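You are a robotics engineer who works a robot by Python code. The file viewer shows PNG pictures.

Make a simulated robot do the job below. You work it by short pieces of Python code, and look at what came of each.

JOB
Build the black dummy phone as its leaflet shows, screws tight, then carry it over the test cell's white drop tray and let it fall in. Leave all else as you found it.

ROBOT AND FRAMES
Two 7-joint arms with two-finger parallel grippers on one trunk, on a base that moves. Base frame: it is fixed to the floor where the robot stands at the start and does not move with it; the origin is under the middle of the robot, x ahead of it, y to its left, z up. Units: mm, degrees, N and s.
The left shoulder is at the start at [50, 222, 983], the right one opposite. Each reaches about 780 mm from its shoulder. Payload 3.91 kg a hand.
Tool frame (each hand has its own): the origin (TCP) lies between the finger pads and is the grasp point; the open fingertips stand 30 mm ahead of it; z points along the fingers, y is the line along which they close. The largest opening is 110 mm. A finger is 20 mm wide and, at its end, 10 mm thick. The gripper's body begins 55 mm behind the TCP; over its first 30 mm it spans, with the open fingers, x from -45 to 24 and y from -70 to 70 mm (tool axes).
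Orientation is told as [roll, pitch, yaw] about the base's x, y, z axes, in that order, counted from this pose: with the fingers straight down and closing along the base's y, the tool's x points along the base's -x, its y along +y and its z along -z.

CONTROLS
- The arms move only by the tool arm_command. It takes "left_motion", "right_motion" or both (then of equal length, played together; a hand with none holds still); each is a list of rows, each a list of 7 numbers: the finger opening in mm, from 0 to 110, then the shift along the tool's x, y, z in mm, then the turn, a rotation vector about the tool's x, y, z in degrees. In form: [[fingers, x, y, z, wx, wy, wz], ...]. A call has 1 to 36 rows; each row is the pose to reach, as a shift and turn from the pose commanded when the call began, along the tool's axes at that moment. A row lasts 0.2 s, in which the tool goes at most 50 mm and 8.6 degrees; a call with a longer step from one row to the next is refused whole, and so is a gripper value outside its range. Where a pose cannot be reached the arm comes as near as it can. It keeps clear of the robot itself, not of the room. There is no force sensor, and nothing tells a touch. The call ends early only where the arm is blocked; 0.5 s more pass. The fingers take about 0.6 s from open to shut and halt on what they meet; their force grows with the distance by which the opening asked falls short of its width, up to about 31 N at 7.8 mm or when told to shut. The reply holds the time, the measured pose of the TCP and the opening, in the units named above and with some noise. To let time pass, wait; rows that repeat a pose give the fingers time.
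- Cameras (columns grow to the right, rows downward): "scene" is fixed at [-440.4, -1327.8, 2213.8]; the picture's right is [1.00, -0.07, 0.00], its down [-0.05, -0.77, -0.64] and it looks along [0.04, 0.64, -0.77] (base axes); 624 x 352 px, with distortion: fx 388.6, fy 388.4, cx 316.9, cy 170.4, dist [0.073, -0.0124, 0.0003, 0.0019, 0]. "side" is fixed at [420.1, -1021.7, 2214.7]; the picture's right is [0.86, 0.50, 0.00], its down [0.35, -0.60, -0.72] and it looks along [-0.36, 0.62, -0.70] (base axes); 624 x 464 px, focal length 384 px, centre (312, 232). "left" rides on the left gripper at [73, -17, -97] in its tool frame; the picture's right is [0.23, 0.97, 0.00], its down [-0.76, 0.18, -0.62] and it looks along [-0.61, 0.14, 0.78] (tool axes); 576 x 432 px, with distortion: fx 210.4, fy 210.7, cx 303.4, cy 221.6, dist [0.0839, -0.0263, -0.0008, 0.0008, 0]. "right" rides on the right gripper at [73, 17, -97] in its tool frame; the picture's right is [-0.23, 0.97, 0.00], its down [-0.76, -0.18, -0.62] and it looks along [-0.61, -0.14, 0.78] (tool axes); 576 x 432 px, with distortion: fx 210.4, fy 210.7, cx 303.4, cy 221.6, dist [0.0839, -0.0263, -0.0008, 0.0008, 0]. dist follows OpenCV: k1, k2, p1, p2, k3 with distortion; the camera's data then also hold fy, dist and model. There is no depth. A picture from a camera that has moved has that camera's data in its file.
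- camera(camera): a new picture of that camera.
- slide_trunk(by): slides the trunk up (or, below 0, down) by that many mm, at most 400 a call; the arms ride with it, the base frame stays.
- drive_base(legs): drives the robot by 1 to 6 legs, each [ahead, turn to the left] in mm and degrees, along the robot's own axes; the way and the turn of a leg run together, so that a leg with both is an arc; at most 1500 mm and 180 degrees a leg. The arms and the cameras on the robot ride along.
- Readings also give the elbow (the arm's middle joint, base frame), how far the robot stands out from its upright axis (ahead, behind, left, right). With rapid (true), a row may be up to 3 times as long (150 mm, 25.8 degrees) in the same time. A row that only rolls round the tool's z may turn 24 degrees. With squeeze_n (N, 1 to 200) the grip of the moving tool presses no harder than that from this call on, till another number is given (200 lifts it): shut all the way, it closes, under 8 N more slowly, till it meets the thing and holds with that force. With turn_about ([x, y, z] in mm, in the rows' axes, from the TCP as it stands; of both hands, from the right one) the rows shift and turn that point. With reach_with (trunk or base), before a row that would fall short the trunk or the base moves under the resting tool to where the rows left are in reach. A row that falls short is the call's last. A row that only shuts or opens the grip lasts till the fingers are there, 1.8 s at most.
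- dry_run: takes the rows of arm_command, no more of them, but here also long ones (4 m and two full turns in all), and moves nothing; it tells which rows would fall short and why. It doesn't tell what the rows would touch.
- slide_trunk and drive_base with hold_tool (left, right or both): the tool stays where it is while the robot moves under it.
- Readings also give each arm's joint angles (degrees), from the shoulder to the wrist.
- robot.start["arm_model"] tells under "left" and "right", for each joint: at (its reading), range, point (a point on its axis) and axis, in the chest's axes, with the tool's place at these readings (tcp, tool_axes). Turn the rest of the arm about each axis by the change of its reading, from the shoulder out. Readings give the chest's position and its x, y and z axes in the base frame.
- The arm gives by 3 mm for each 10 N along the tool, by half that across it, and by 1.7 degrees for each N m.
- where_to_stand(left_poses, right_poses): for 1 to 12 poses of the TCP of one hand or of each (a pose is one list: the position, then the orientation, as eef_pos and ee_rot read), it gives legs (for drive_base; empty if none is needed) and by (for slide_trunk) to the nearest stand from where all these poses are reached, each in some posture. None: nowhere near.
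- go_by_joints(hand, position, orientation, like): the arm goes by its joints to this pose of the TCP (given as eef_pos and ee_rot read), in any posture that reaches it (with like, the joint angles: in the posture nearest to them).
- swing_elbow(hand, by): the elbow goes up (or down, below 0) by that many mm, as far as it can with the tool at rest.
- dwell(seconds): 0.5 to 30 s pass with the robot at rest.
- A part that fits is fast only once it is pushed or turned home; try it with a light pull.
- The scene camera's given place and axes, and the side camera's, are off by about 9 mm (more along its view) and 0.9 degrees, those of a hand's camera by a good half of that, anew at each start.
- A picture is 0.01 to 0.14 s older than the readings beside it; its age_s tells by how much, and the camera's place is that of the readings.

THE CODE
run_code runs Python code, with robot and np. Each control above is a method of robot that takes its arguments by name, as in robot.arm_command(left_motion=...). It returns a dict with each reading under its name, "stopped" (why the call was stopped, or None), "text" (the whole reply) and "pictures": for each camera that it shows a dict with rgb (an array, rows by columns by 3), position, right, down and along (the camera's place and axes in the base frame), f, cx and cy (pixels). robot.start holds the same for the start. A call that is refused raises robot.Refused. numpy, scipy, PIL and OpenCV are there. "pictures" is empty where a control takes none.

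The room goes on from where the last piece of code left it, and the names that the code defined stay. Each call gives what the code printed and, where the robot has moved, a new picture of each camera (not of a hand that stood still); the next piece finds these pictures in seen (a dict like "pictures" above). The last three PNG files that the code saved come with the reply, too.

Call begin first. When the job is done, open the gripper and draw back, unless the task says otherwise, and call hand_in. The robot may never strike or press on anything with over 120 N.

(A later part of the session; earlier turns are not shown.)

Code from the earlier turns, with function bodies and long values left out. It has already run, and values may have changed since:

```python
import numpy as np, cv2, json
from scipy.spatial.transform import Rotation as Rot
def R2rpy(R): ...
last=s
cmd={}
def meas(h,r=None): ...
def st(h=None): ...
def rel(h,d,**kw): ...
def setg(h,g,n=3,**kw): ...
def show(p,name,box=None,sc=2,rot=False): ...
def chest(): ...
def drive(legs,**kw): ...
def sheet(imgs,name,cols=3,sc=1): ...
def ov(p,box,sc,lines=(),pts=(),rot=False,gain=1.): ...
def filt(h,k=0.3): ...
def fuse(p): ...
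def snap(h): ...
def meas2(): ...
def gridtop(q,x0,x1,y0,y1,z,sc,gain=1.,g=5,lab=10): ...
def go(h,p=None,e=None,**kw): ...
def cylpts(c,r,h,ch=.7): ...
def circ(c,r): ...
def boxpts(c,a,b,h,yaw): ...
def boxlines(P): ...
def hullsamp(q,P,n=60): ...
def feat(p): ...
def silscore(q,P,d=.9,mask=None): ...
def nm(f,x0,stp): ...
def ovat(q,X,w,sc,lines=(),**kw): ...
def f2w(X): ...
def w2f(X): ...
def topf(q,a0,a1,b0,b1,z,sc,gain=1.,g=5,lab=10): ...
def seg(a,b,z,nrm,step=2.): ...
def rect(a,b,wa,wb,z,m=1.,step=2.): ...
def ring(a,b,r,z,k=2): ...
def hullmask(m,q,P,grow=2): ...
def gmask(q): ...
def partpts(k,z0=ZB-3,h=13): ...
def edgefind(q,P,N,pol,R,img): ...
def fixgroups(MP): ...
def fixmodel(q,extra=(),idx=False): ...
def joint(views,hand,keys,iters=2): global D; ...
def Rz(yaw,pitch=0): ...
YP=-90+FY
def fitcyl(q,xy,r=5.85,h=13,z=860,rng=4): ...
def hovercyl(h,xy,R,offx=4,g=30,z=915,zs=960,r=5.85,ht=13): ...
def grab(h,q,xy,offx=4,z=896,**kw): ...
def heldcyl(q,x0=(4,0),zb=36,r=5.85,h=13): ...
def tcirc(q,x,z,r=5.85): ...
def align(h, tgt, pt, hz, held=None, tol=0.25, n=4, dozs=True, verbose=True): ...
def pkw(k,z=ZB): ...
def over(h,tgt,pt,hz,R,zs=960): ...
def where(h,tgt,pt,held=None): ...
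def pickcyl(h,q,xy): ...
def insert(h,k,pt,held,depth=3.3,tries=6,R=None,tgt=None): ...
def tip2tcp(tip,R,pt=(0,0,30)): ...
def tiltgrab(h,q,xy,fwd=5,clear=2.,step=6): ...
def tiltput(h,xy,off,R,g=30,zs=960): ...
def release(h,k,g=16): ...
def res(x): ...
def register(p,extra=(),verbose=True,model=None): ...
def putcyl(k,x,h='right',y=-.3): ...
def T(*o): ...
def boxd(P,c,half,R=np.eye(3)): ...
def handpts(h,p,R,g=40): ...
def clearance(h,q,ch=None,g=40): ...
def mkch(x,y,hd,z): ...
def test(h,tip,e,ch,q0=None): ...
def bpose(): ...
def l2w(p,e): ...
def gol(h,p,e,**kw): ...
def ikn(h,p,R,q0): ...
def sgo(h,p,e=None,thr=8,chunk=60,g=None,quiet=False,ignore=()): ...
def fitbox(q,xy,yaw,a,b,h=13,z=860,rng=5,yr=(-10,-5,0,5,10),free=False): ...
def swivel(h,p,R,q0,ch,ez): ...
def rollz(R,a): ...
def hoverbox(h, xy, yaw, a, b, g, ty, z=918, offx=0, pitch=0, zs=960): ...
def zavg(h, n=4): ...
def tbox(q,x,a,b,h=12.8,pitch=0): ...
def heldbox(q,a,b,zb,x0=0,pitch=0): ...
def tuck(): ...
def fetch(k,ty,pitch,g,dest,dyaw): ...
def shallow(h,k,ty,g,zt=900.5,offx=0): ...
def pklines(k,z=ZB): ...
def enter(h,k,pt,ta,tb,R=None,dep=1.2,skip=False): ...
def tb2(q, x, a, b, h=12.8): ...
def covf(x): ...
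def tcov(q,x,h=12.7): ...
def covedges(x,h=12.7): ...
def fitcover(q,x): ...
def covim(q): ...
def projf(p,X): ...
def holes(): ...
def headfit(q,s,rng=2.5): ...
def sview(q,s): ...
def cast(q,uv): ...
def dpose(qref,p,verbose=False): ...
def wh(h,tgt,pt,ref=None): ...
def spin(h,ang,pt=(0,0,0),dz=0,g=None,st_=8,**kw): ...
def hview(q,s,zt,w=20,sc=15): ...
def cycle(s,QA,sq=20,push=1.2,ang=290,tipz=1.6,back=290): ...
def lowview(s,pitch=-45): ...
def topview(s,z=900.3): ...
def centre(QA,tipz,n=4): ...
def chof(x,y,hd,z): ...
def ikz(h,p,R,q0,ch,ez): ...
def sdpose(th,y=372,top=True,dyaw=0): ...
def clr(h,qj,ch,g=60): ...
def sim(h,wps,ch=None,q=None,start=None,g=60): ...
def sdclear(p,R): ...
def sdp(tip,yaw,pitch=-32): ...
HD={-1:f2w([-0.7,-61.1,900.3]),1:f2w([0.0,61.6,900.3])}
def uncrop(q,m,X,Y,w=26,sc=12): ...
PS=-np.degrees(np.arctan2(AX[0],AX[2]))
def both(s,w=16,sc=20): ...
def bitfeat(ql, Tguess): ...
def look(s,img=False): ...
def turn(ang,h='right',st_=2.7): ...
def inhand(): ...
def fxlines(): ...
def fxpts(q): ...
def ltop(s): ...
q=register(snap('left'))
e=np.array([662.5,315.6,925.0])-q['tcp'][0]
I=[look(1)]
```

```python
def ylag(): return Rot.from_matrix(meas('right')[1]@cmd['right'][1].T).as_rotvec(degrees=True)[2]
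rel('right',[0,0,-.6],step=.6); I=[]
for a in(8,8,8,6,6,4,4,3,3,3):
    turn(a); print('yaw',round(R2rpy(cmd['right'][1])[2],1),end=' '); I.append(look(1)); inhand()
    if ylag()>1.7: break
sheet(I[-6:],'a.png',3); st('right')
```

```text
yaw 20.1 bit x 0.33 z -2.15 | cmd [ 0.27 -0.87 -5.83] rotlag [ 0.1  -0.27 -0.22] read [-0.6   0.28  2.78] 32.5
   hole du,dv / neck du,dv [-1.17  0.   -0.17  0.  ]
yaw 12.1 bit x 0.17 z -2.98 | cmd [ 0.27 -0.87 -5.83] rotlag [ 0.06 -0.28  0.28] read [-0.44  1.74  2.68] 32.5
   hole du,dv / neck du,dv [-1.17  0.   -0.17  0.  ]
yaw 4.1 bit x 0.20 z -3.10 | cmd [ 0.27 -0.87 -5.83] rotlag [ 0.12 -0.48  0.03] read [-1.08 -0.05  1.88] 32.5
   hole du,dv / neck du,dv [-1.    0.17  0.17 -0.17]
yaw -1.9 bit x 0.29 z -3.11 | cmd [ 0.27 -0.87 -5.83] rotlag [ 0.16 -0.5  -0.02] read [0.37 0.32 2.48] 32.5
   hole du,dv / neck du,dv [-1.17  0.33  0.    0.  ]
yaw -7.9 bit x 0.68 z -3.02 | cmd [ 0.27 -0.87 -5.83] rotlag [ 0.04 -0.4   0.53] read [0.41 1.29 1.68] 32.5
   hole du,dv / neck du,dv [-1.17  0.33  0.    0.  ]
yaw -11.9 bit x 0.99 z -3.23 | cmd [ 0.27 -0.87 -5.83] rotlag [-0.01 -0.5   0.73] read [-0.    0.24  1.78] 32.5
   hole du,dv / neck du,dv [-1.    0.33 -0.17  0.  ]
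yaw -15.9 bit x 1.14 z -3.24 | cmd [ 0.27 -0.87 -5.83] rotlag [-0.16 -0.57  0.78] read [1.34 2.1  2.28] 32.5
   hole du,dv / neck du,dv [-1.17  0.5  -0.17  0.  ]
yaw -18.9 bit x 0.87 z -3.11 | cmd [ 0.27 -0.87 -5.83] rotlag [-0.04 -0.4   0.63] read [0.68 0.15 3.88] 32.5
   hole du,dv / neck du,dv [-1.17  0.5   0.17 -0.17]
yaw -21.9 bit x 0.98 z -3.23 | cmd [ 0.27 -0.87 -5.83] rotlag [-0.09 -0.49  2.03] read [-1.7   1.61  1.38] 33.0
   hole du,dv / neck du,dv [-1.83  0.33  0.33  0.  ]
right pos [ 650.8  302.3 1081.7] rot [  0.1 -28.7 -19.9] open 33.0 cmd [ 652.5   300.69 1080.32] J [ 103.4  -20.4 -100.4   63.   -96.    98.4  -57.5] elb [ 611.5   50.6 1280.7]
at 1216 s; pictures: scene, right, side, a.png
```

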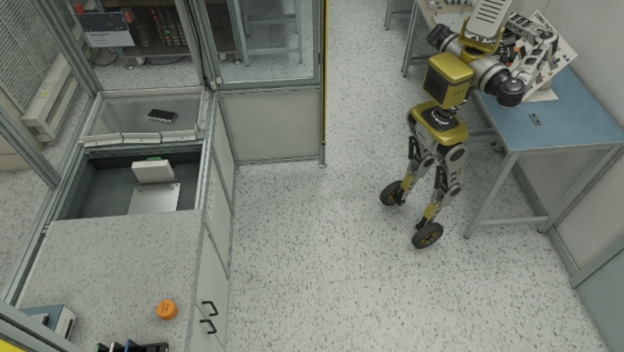

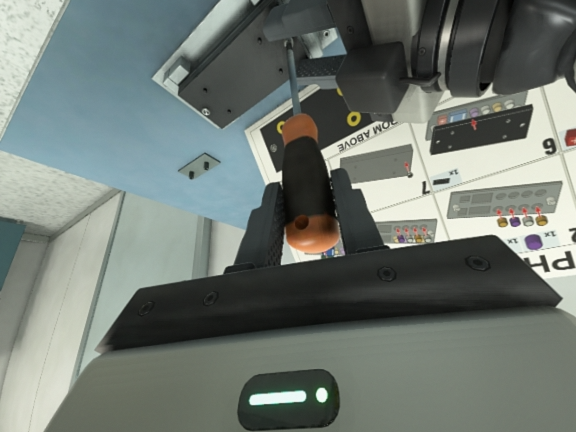

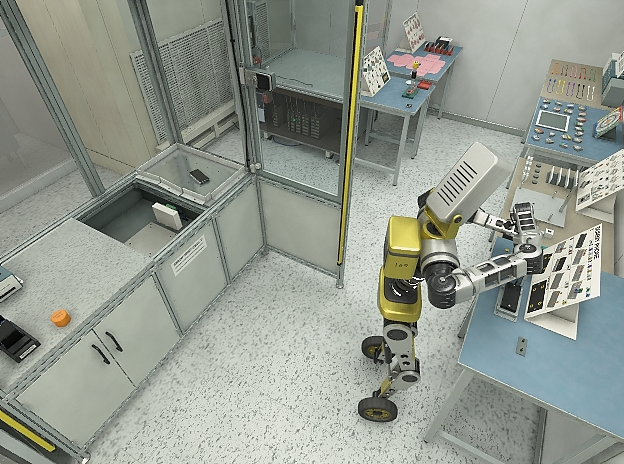

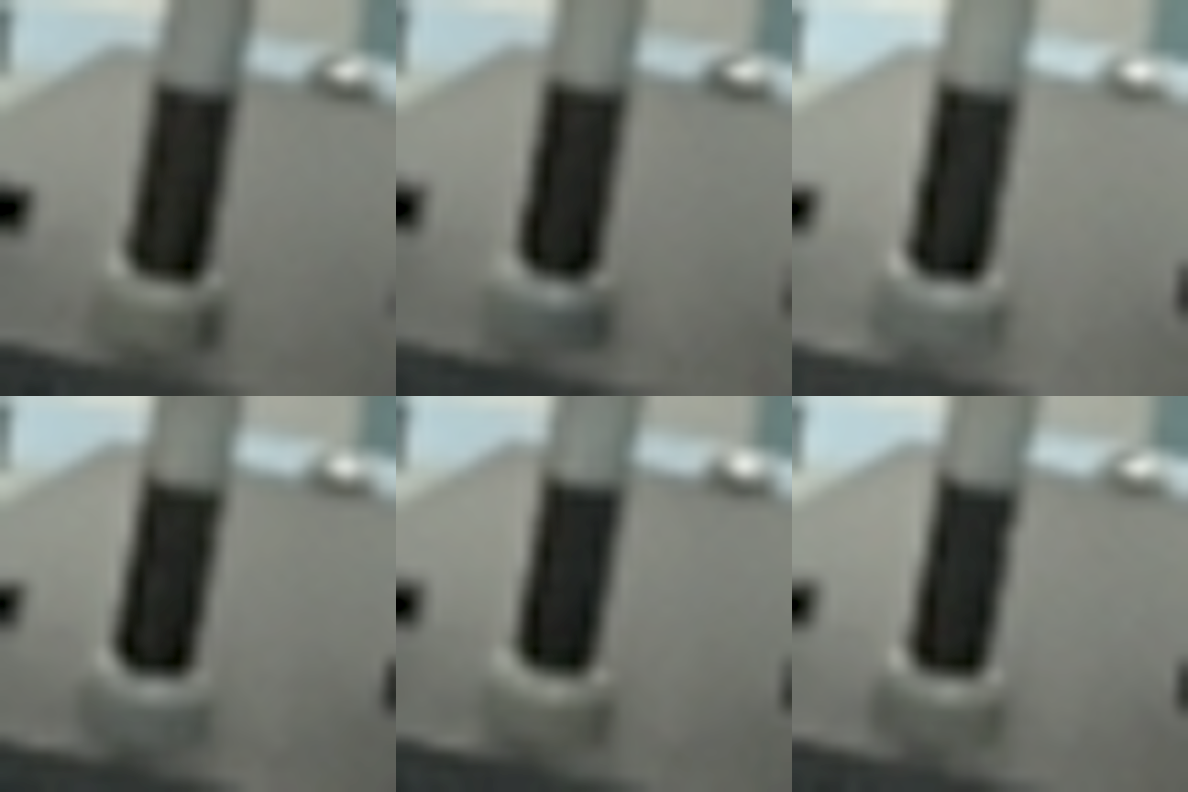

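```python
turn(-2.2); look(1); I=[]
for d in(2.5,2,2,3,4,6):
    rel('right',[0,0,d],step=1); I.append(look(1))
sheet(I,'a.png',3); inhand();
```

```text
bit x 0.84 z -3.10 | cmd [ 0.27 -0.87 -5.83] rotlag [ 0.27 -0.3   0.07] read [-1.36  0.81  2.98] 33.0
bit x 0.74 z -2.87 | cmd [ 0.27 -0.87 -3.33] rotlag [ 0.09 -0.02  0.03] read [-0.16  0.11 -0.52] 33.0
bit x 0.56 z -1.99 | cmd [ 0.27 -0.87 -1.33] rotlag [-0.08  0.04  0.13] read [ 0.94  0.51 -1.32] 33.0
bit x 0.56 z 0.40 | cmd [ 0.27 -0.87  0.67] rotlag [-0.16  0.07  0.09] read [ 1.84  1.21 -1.12] 33.0
bit x 0.89 z 0.52 | cmd [ 0.27 -0.87  3.67] rotlag [-0.2  -0.03 -0.21] read [ 1.24 -0.19 -2.72] 33.0
bit x -0.05 z 0.77 | cmd [ 0.27 -0.87  7.67] rotlag [-0.11 -0.06 -0.17] read [ 1.24 -0.19 -3.52] 33.0
bit x 1.65 z -1.39 | cmd [ 0.27 -0.87 13.67] rotlag [-0.11 -0.06 -0.37] read [ 0.04  1.11 -0.72] 33.0
   hole du,dv / neck du,dv [-1.83  0.33  0.    0.17]
at 1222 s; pictures: scene, right, side, a.png
```

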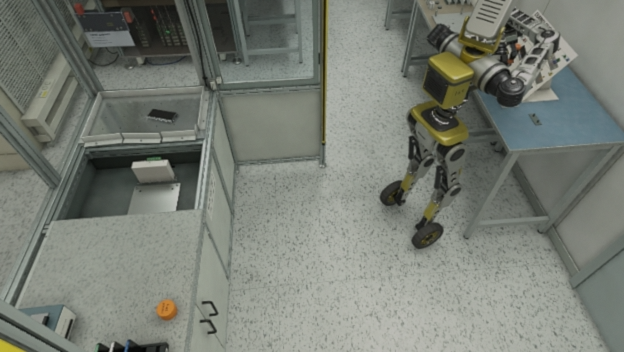

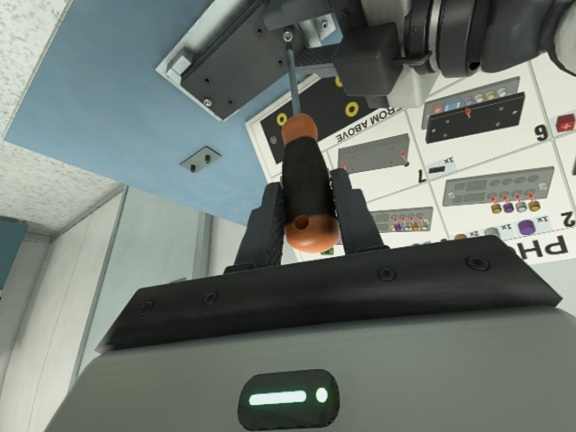

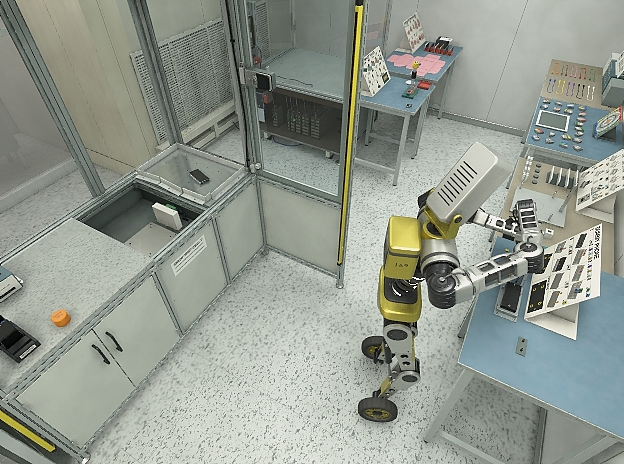

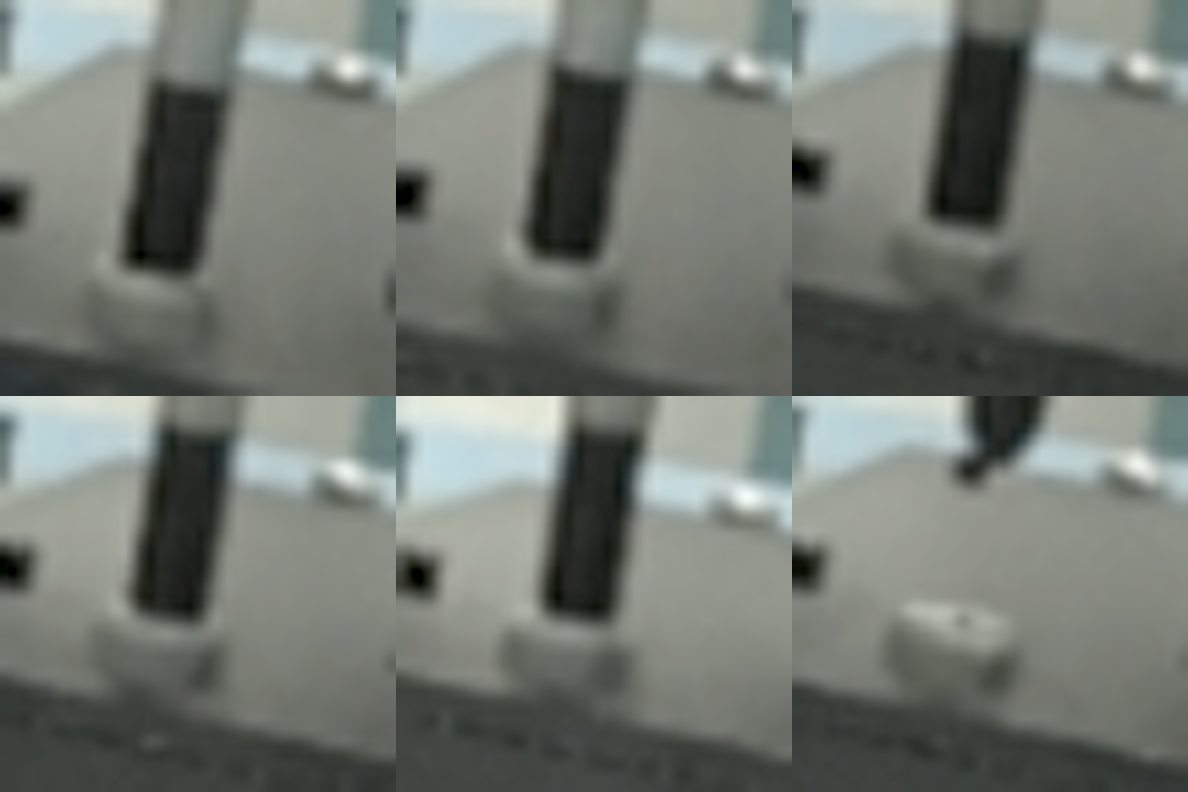

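```python
rel('right',[0,0,20],step=5); filt('right')
sgo('right',*sdp([663,250,945],10,PS),thr=15,quiet=True); sgo('right',*sdp([700,90,960],20,PS),thr=15,quiet=True)
def lview(): 
    q=register(snap('left'),verbose=False); print(q['tcp'][0],cmd['left'][0]); return ov(q,(255,120,375,215),6,fxlines(),rot=True,gain=1.4)
I=[lview()]
rel('left',[0,0,-2.5],step=.7); I.append(lview())
rel('left',[0,0,-2.5],step=.7); I.append(lview())
sheet(I,'a.png',2)
```

```text
[663.37 316.28 927.49] [663.77 317.33 925.57]
[663.66 316.14 927.06] [663.77 317.33 923.07]
big err left 6.3 [664.6 317.  926.8] [663.77 317.33 920.57]
[663.62 316.03 926.87] [663.77 317.33 920.57]
at 1230 s; pictures: scene, right, side, a.png
```

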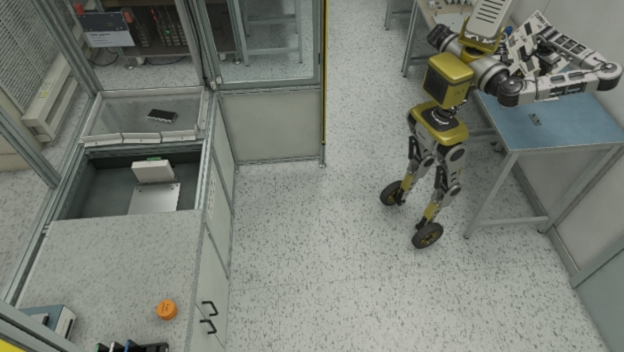

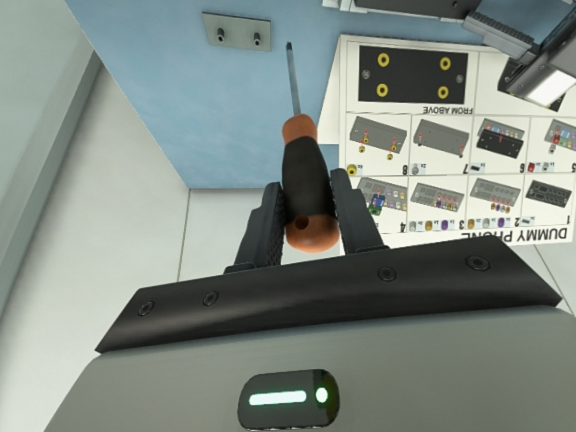

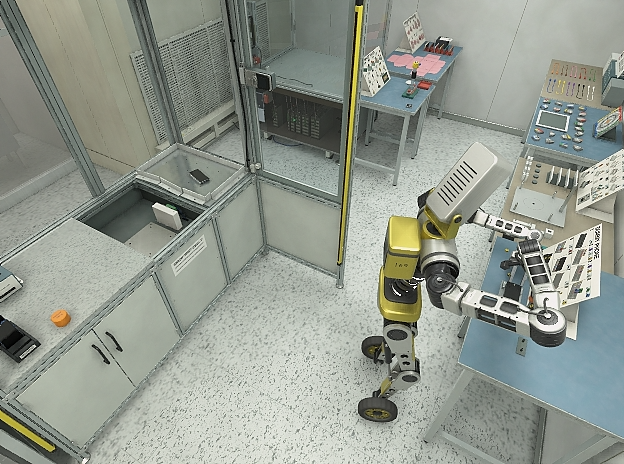

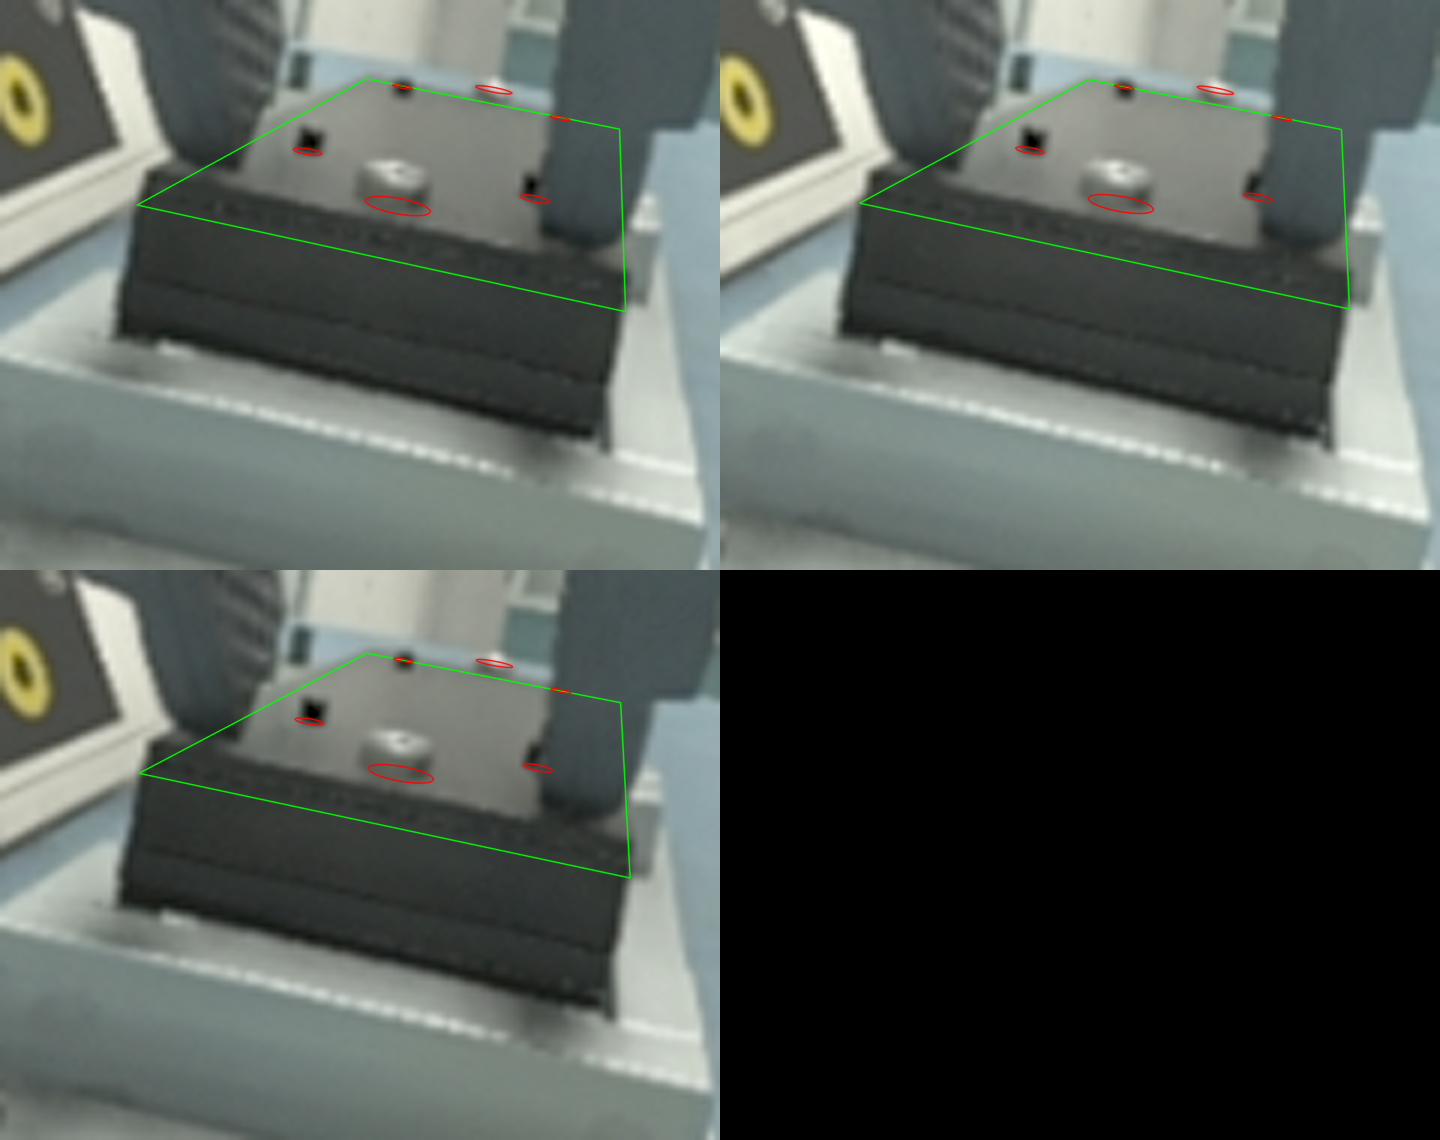

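```python
rel('left',[0,0,3],step=1); I=[lview()]
rel('left',[-1.5,0,0],step=.5); I.append(lview())
rel('left',[-1,0,-1],step=.5); I.append(lview())
sheet(I,'a.png',2)
```

```text
[663.92 317.12 927.04] [663.77 317.33 923.57]
[661.93 316.05 927.08] [662.27 317.33 923.57]
[661.39 315.93 927.06] [661.27 317.33 922.57]
at 1232 s; pictures: scene, side, a.png
```

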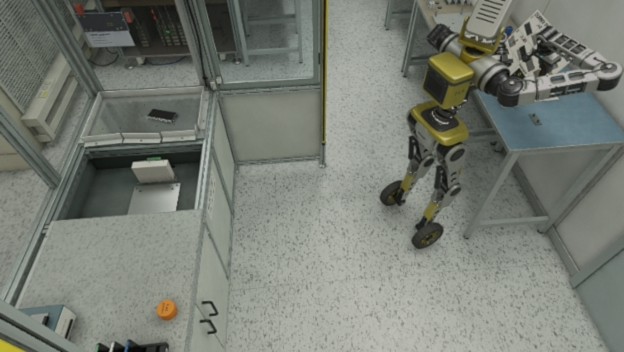

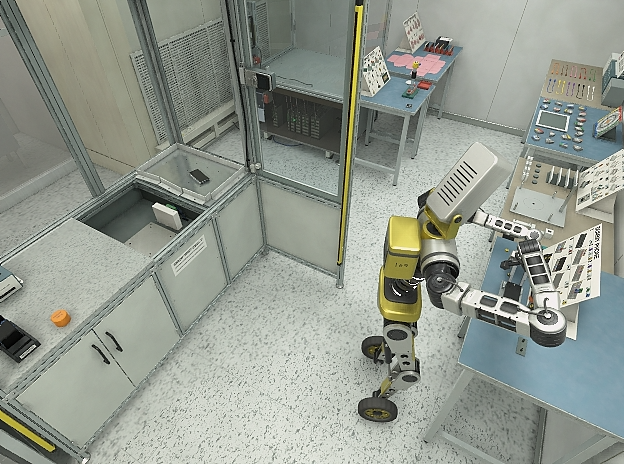

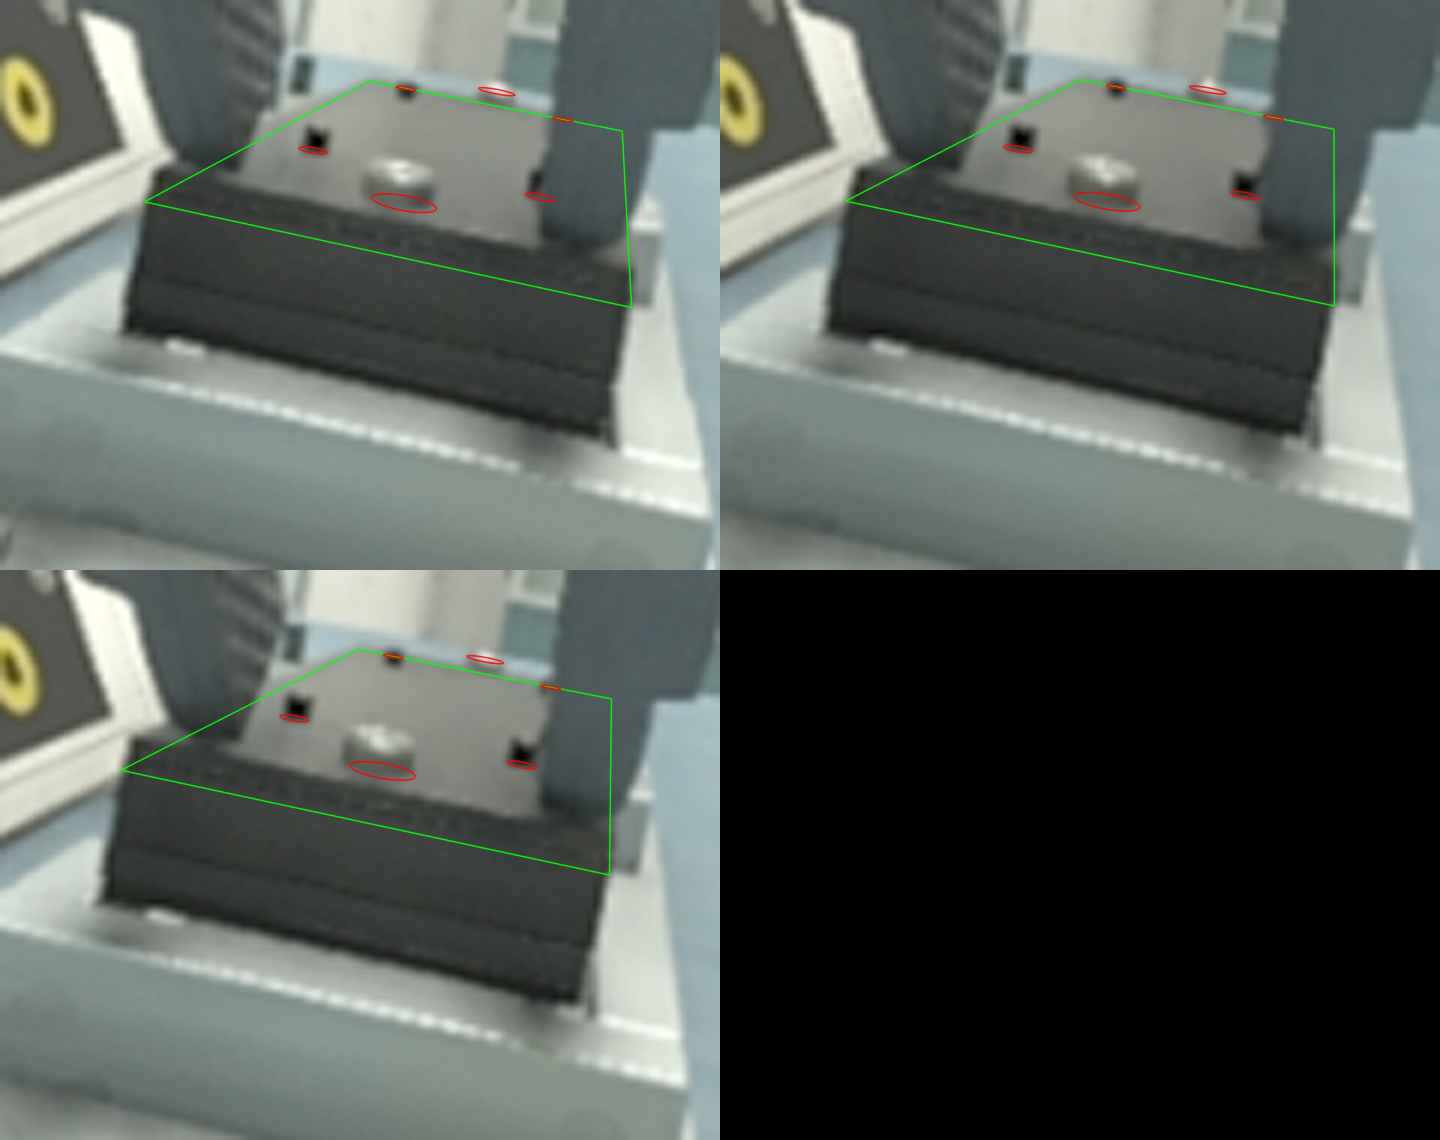

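```python
rel('left',[0,0,8],step=2); rel('left',[0,10,35],step=10); filt('left')
sgo('left',[600,240,960],Rz(-10,-40),thr=15,g=80,quiet=True); qa=register(snap('left'))
sgo('left',f2w([10,-8,950]),Rz(YP),thr=15,quiet=True); qb=register(snap('left'))
show(ov(qa,(170,60,460,210),5,fxlines(),rot=True,gain=1.5),'a.png',sc=1); show(topf(qb,-45,45,-95,95,899,7,1.5,g=10,lab=20),'b.png',sc=1)
```

```text
reg [ 0.11 -0.86  0.26 -0.01 -0.01 -0.02 -0.35  0.12] n 116 mad 0.09 tcp [601.67 240.29 960.5 ]
reg [-0.4  -0.18  0.51 -0.    0.01  0.01 -0.32  0.08] n 77 mad 0.1 tcp [673.61 227.11 951.46]
at 1249 s; pictures: scene, left, side, a.png, b.png
```

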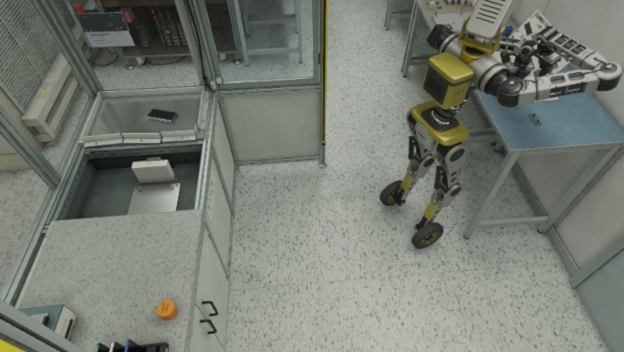

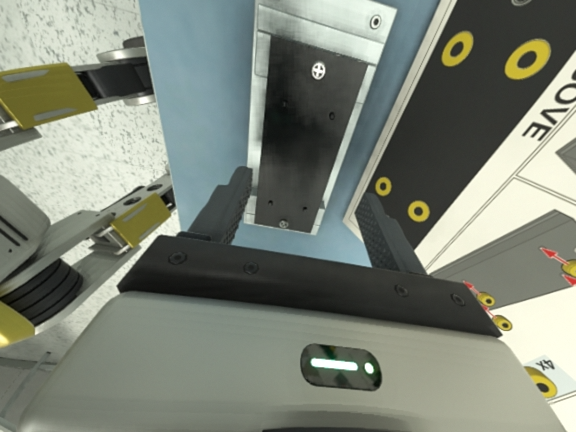

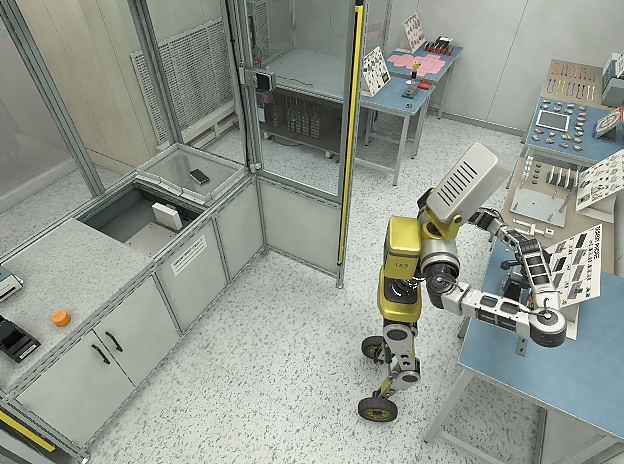

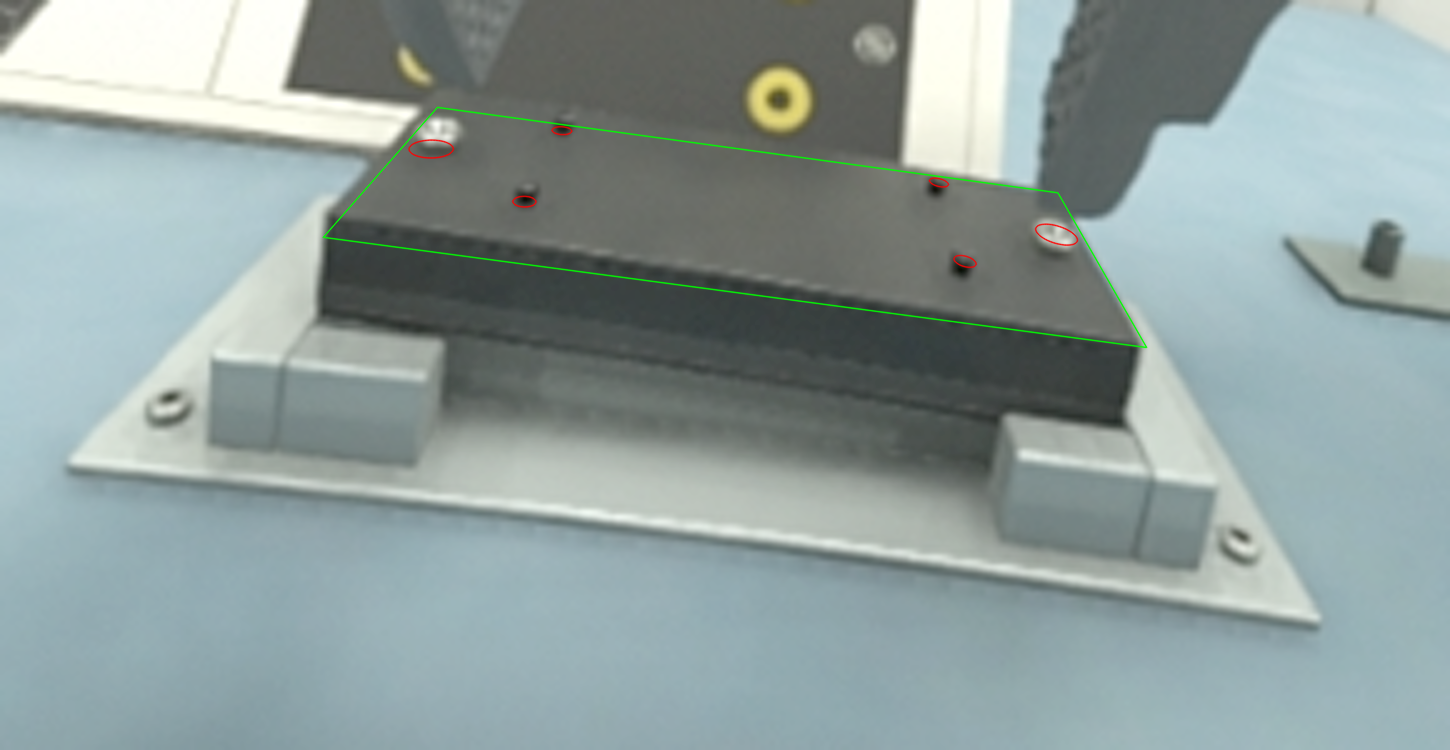

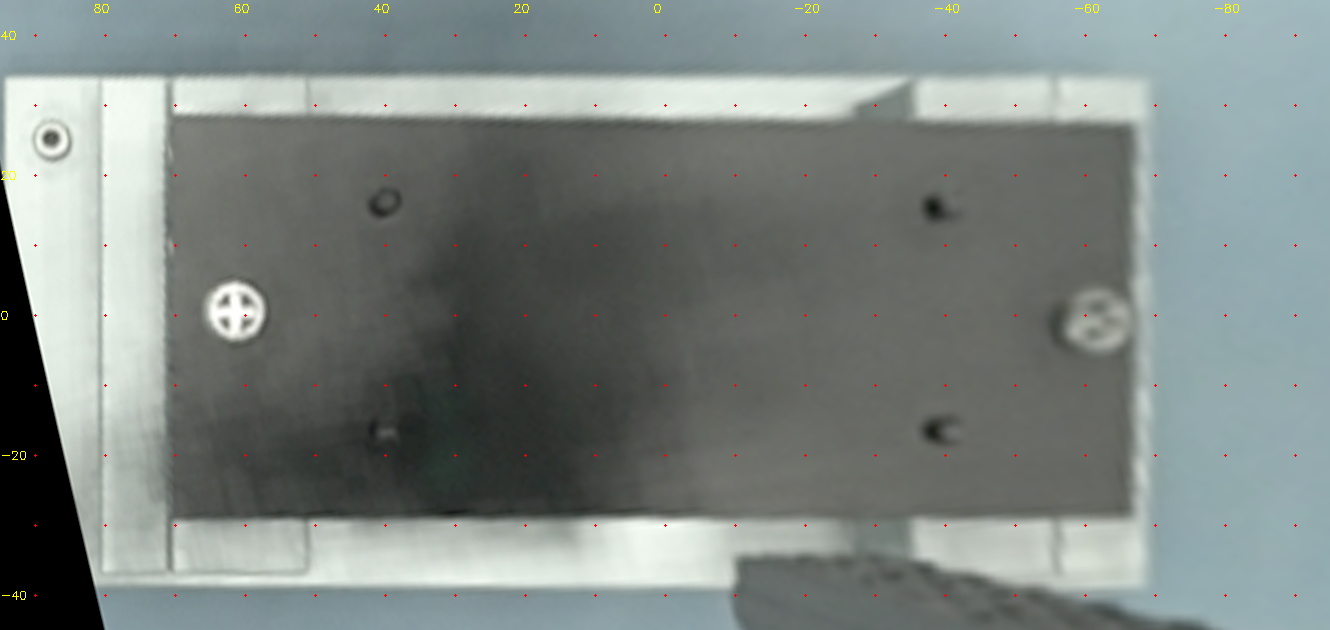

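```python
Rp=Rz(YP+.2)
go('left',f2w([-0.3,28,935]),Rp,g=80,step=12); go('left',f2w([-0.3,28,917]),Rp,step=6)
q=register(snap('left')); QP=q; e=f2w([-0.5,28,916])-q['tcp'][0]; rel('left',e*.8,step=2)
setg('left',0,2,squeeze_n=12); print(last['left_opening'])
rel('left',[0,0,.6],step=1); q=dpose(QP,snap('left')); print(w2f(q['tcp'][0])); I=[topf(q,-45,45,-60,95,899,6,1.5,g=10,lab=20)]
e=f2w([-0.8,27.8,0])-q['tcp'][0]; rel('left',[e[0],e[1],-1],step=.7); rel('left',[0,0,-3],step=.7)
q=dpose(QP,snap('left')); print(w2f(q['tcp'][0]),w2f(cmd['left'][0])); I+=[topf(q,-45,45,-60,95,899,6,1.5,g=10,lab=20)]
sheet(I,'a.png',1)
```

```text
reg [-1.02 -0.14  0.42  0.    0.02  0.02 -0.28  0.08] n 73 mad 0.22 tcp [663.49 263.03 915.45]
57.8
[ -0.66  27.24 915.83]
[ -0.8   27.78 913.55] [ -0.59  28.94 913.59]
at 1256 s; pictures: scene, left, side, a.png
```

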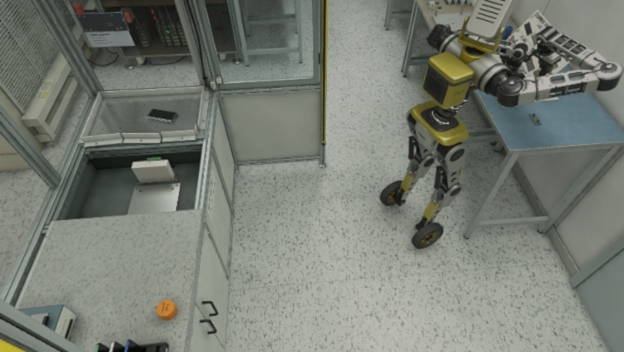

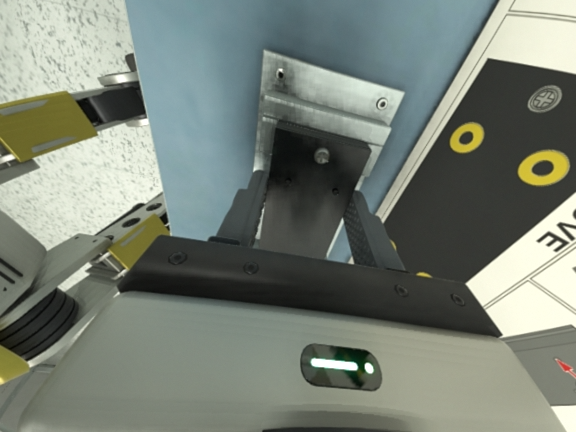

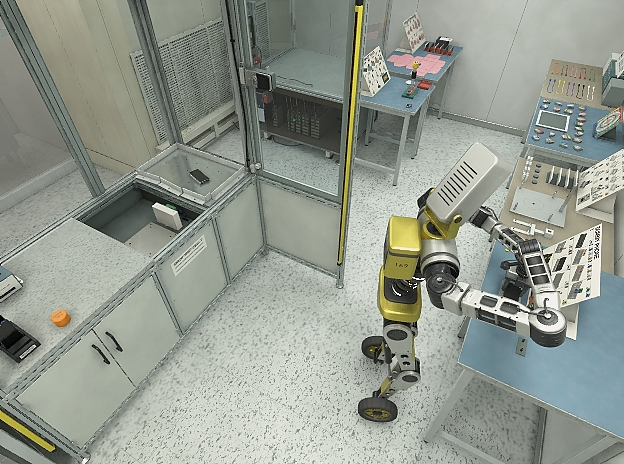

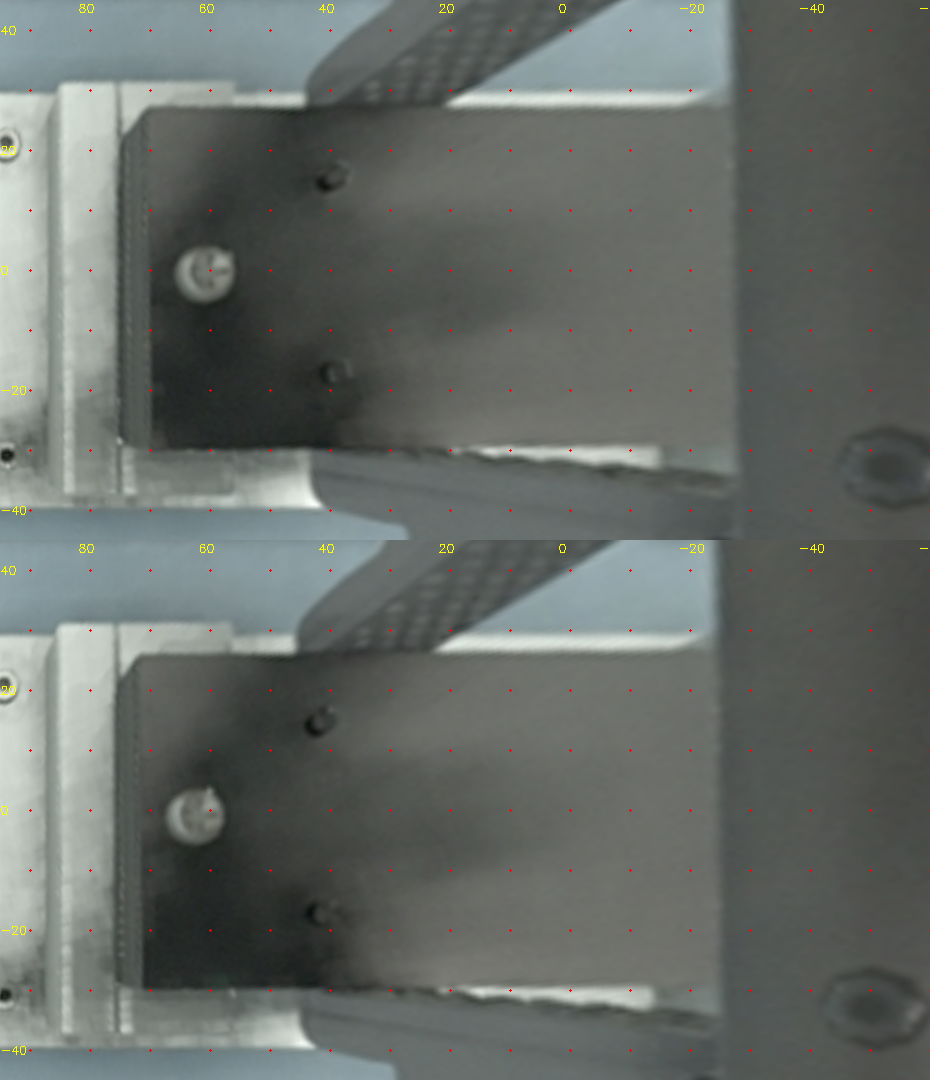

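```python
rel('left',[0,0,-1.5],step=.7); setg('left',80,2); rel('left',[0,0,45],step=12); filt('left')
sgo('left',[600,240,960],Rz(-10,-40),thr=15,quiet=True); qa=register(snap('left'))
show(ov(qa,(170,60,460,210),5,fxlines(),rot=True,gain=1.5),'a.png',sc=1)
```

```text
reg [ 0.54 -0.01 -0.1   0.02 -0.01 -0.01 -0.38  0.07] n 117 mad 0.11 tcp [600.7  240.48 961.33]
at 1265 s; pictures: scene, left, side, a.png
```

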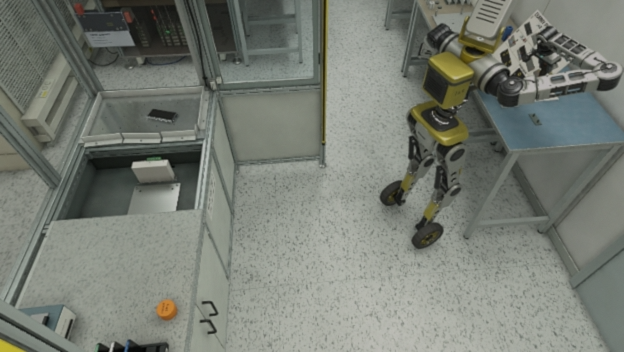

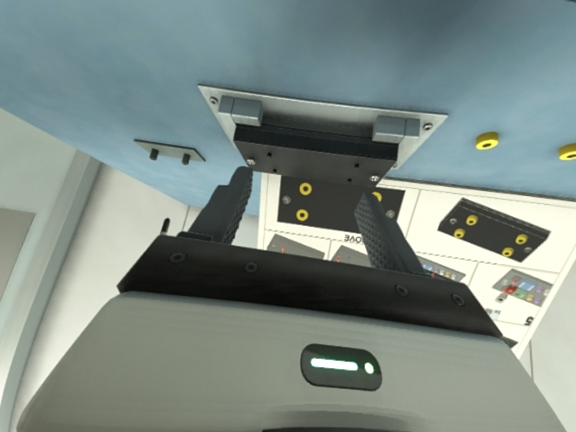

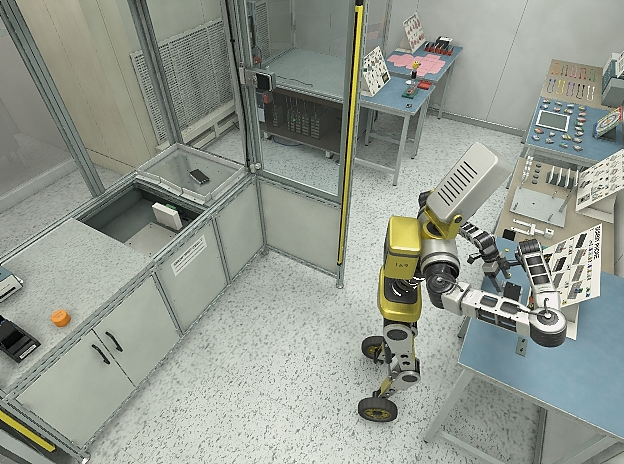

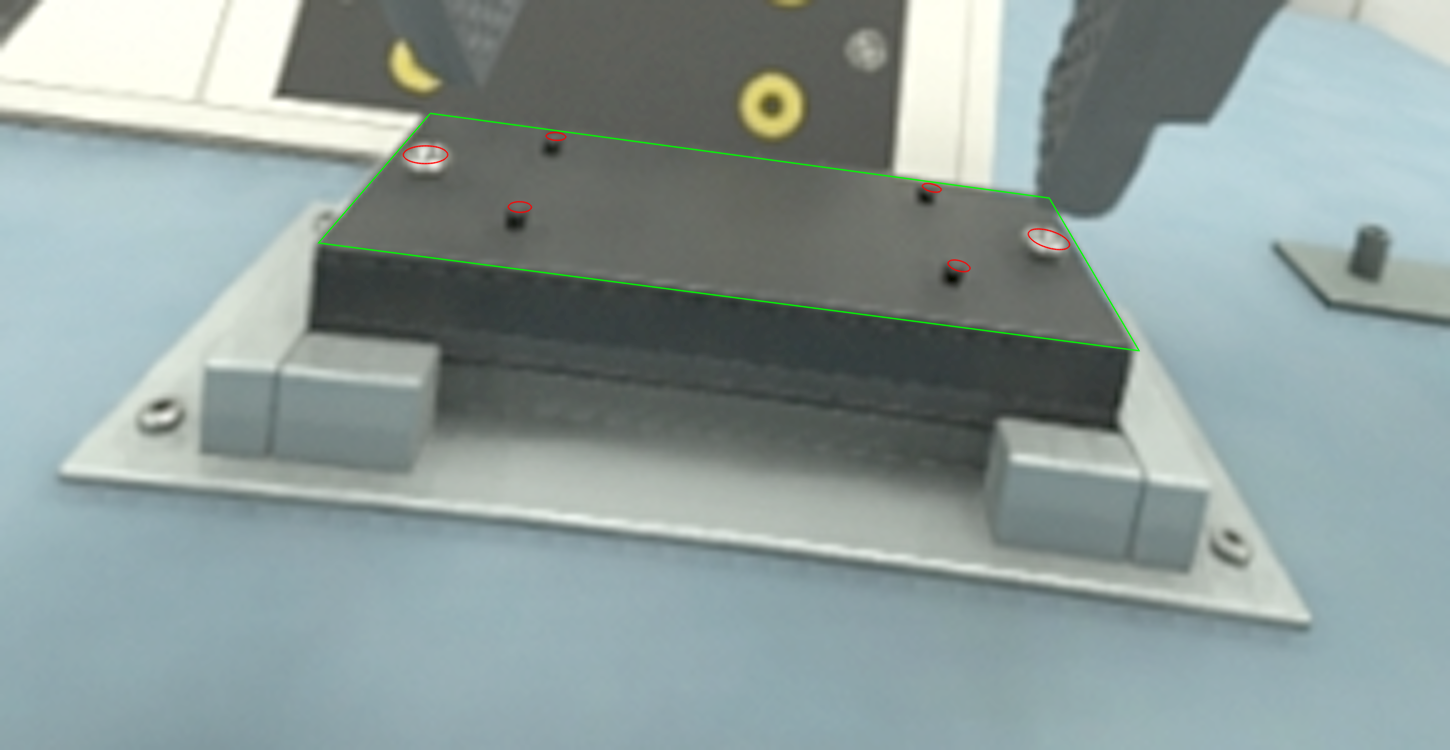

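```python
sgo('left',[580,300,1040],Rz(-10,-25),thr=15,quiet=True); P,R=l2w([400,170,1150],[0,-20,-30]); sgo('left',P,R,thr=15)
sgo('right',*sdp([780,-20,960],-10,PS),thr=15,quiet=True); sgo('right',[870,-30,1130],Rz(-65,-15),thr=15)
print(sdclear(*cmd['right']))
x,y,hd=bpose(); drive([[0,75.5-hd]],hold_tool='right'); st('right'); st('left'); print(chest()[0])
```

```text
[ 587.88  329.92 1149.97] [  77.6   49.6  -52.   124.    85.4 -103.1   39.1] [(250, 'hand', 'panel'), (258, 'hand', 'gus2'), (269, 'hand', 'gus1')] [ 352.6   526.53 1191.47]
[ 869.97  -30.   1129.82] [105.9  37.3 -97.8  77.1 -90.5 103.2 -55.9] [(96, 'hand', 'panel'), (158, 'wrist', 'panel'), (173, 'hand', 'wall')] [ 692.54 -226.91 1285.95]
[(86, 'table'), (180, 'panel')]
None [] [278.4, 26.9, 45.7] [281.2, 26.9, 1220.6]
right pos [ 869.4  -31.7 1129.9] rot [ -0.1 -14.7 -64.9] open 33.1 cmd [ 869.4  -31.7 1129.9] J [112.2  78.7 -98.  101.8 -94.2 112.6 -49.2] elb [ 733.1 -243.3 1247.4]
left pos [ 435.6  428.9 1148.3] rot [  0.1 -19.9  16.1] open 79.7 cmd [ 435.6  428.9 1148.3] J [  78.5   50.1  -52.9  123.8   85.9 -102.5   39.2] elb [ 141.3  513.6 1193.8]
[ 281.2   26.9 1220.6]
at 1280 s; pictures: scene, right, left, side
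```

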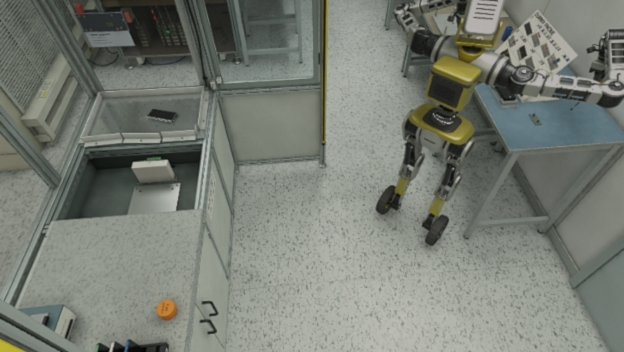

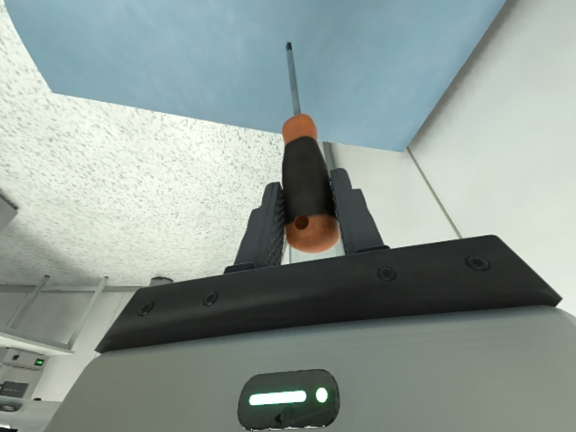

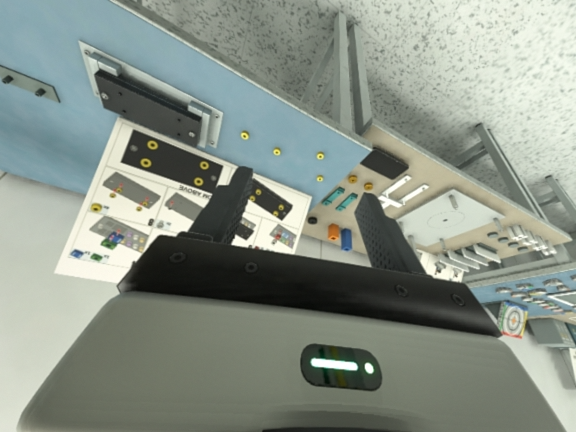

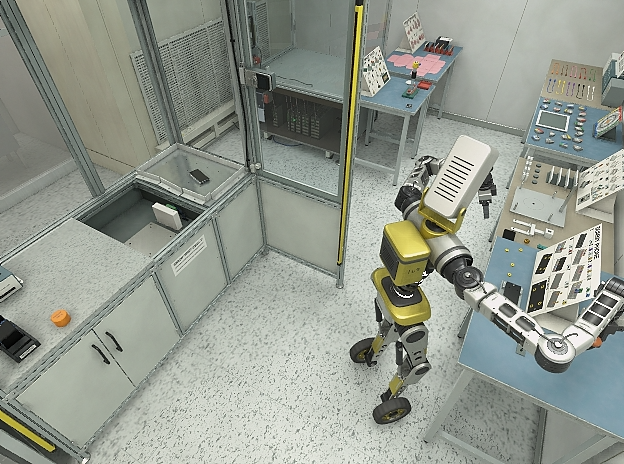

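```python
sgo('right',[950,0,1100],Rz(-85,20),thr=15); print(sdclear(*cmd['right']))
x,y,hd=bpose(); drive([[0,75.5-hd]],hold_tool='right'); st('right'); print(chest()[0])
```

```text
[ 950.24   -0.15 1099.52] [102.8  79.3 -94.7  75.8 -73.7  86.  -52.2] [(89, 'hand', 'wall'), (110, 'fore', 'wall'), (117, 'wrist', 'wall')] [ 733.02 -241.41 1235.53]
[(108, 'table'), (114, 'gus2')]
None [] [278.1, 23.3, 75.9] [280.7, 25.9, 1222.7]
right pos [ 950.2    2.7 1100.9] rot [  0.1  20.2 -84.6] open 33.1 cmd [ 950.2    2.7 1100.9] J [108.6 125.7 -81.9  85.  -85.3 101.8 -58.1] elb [ 714.7 -185.7 1175.5]
[ 280.7   25.9 1222.7]
at 1289 s; pictures: scene, right, left, side
```

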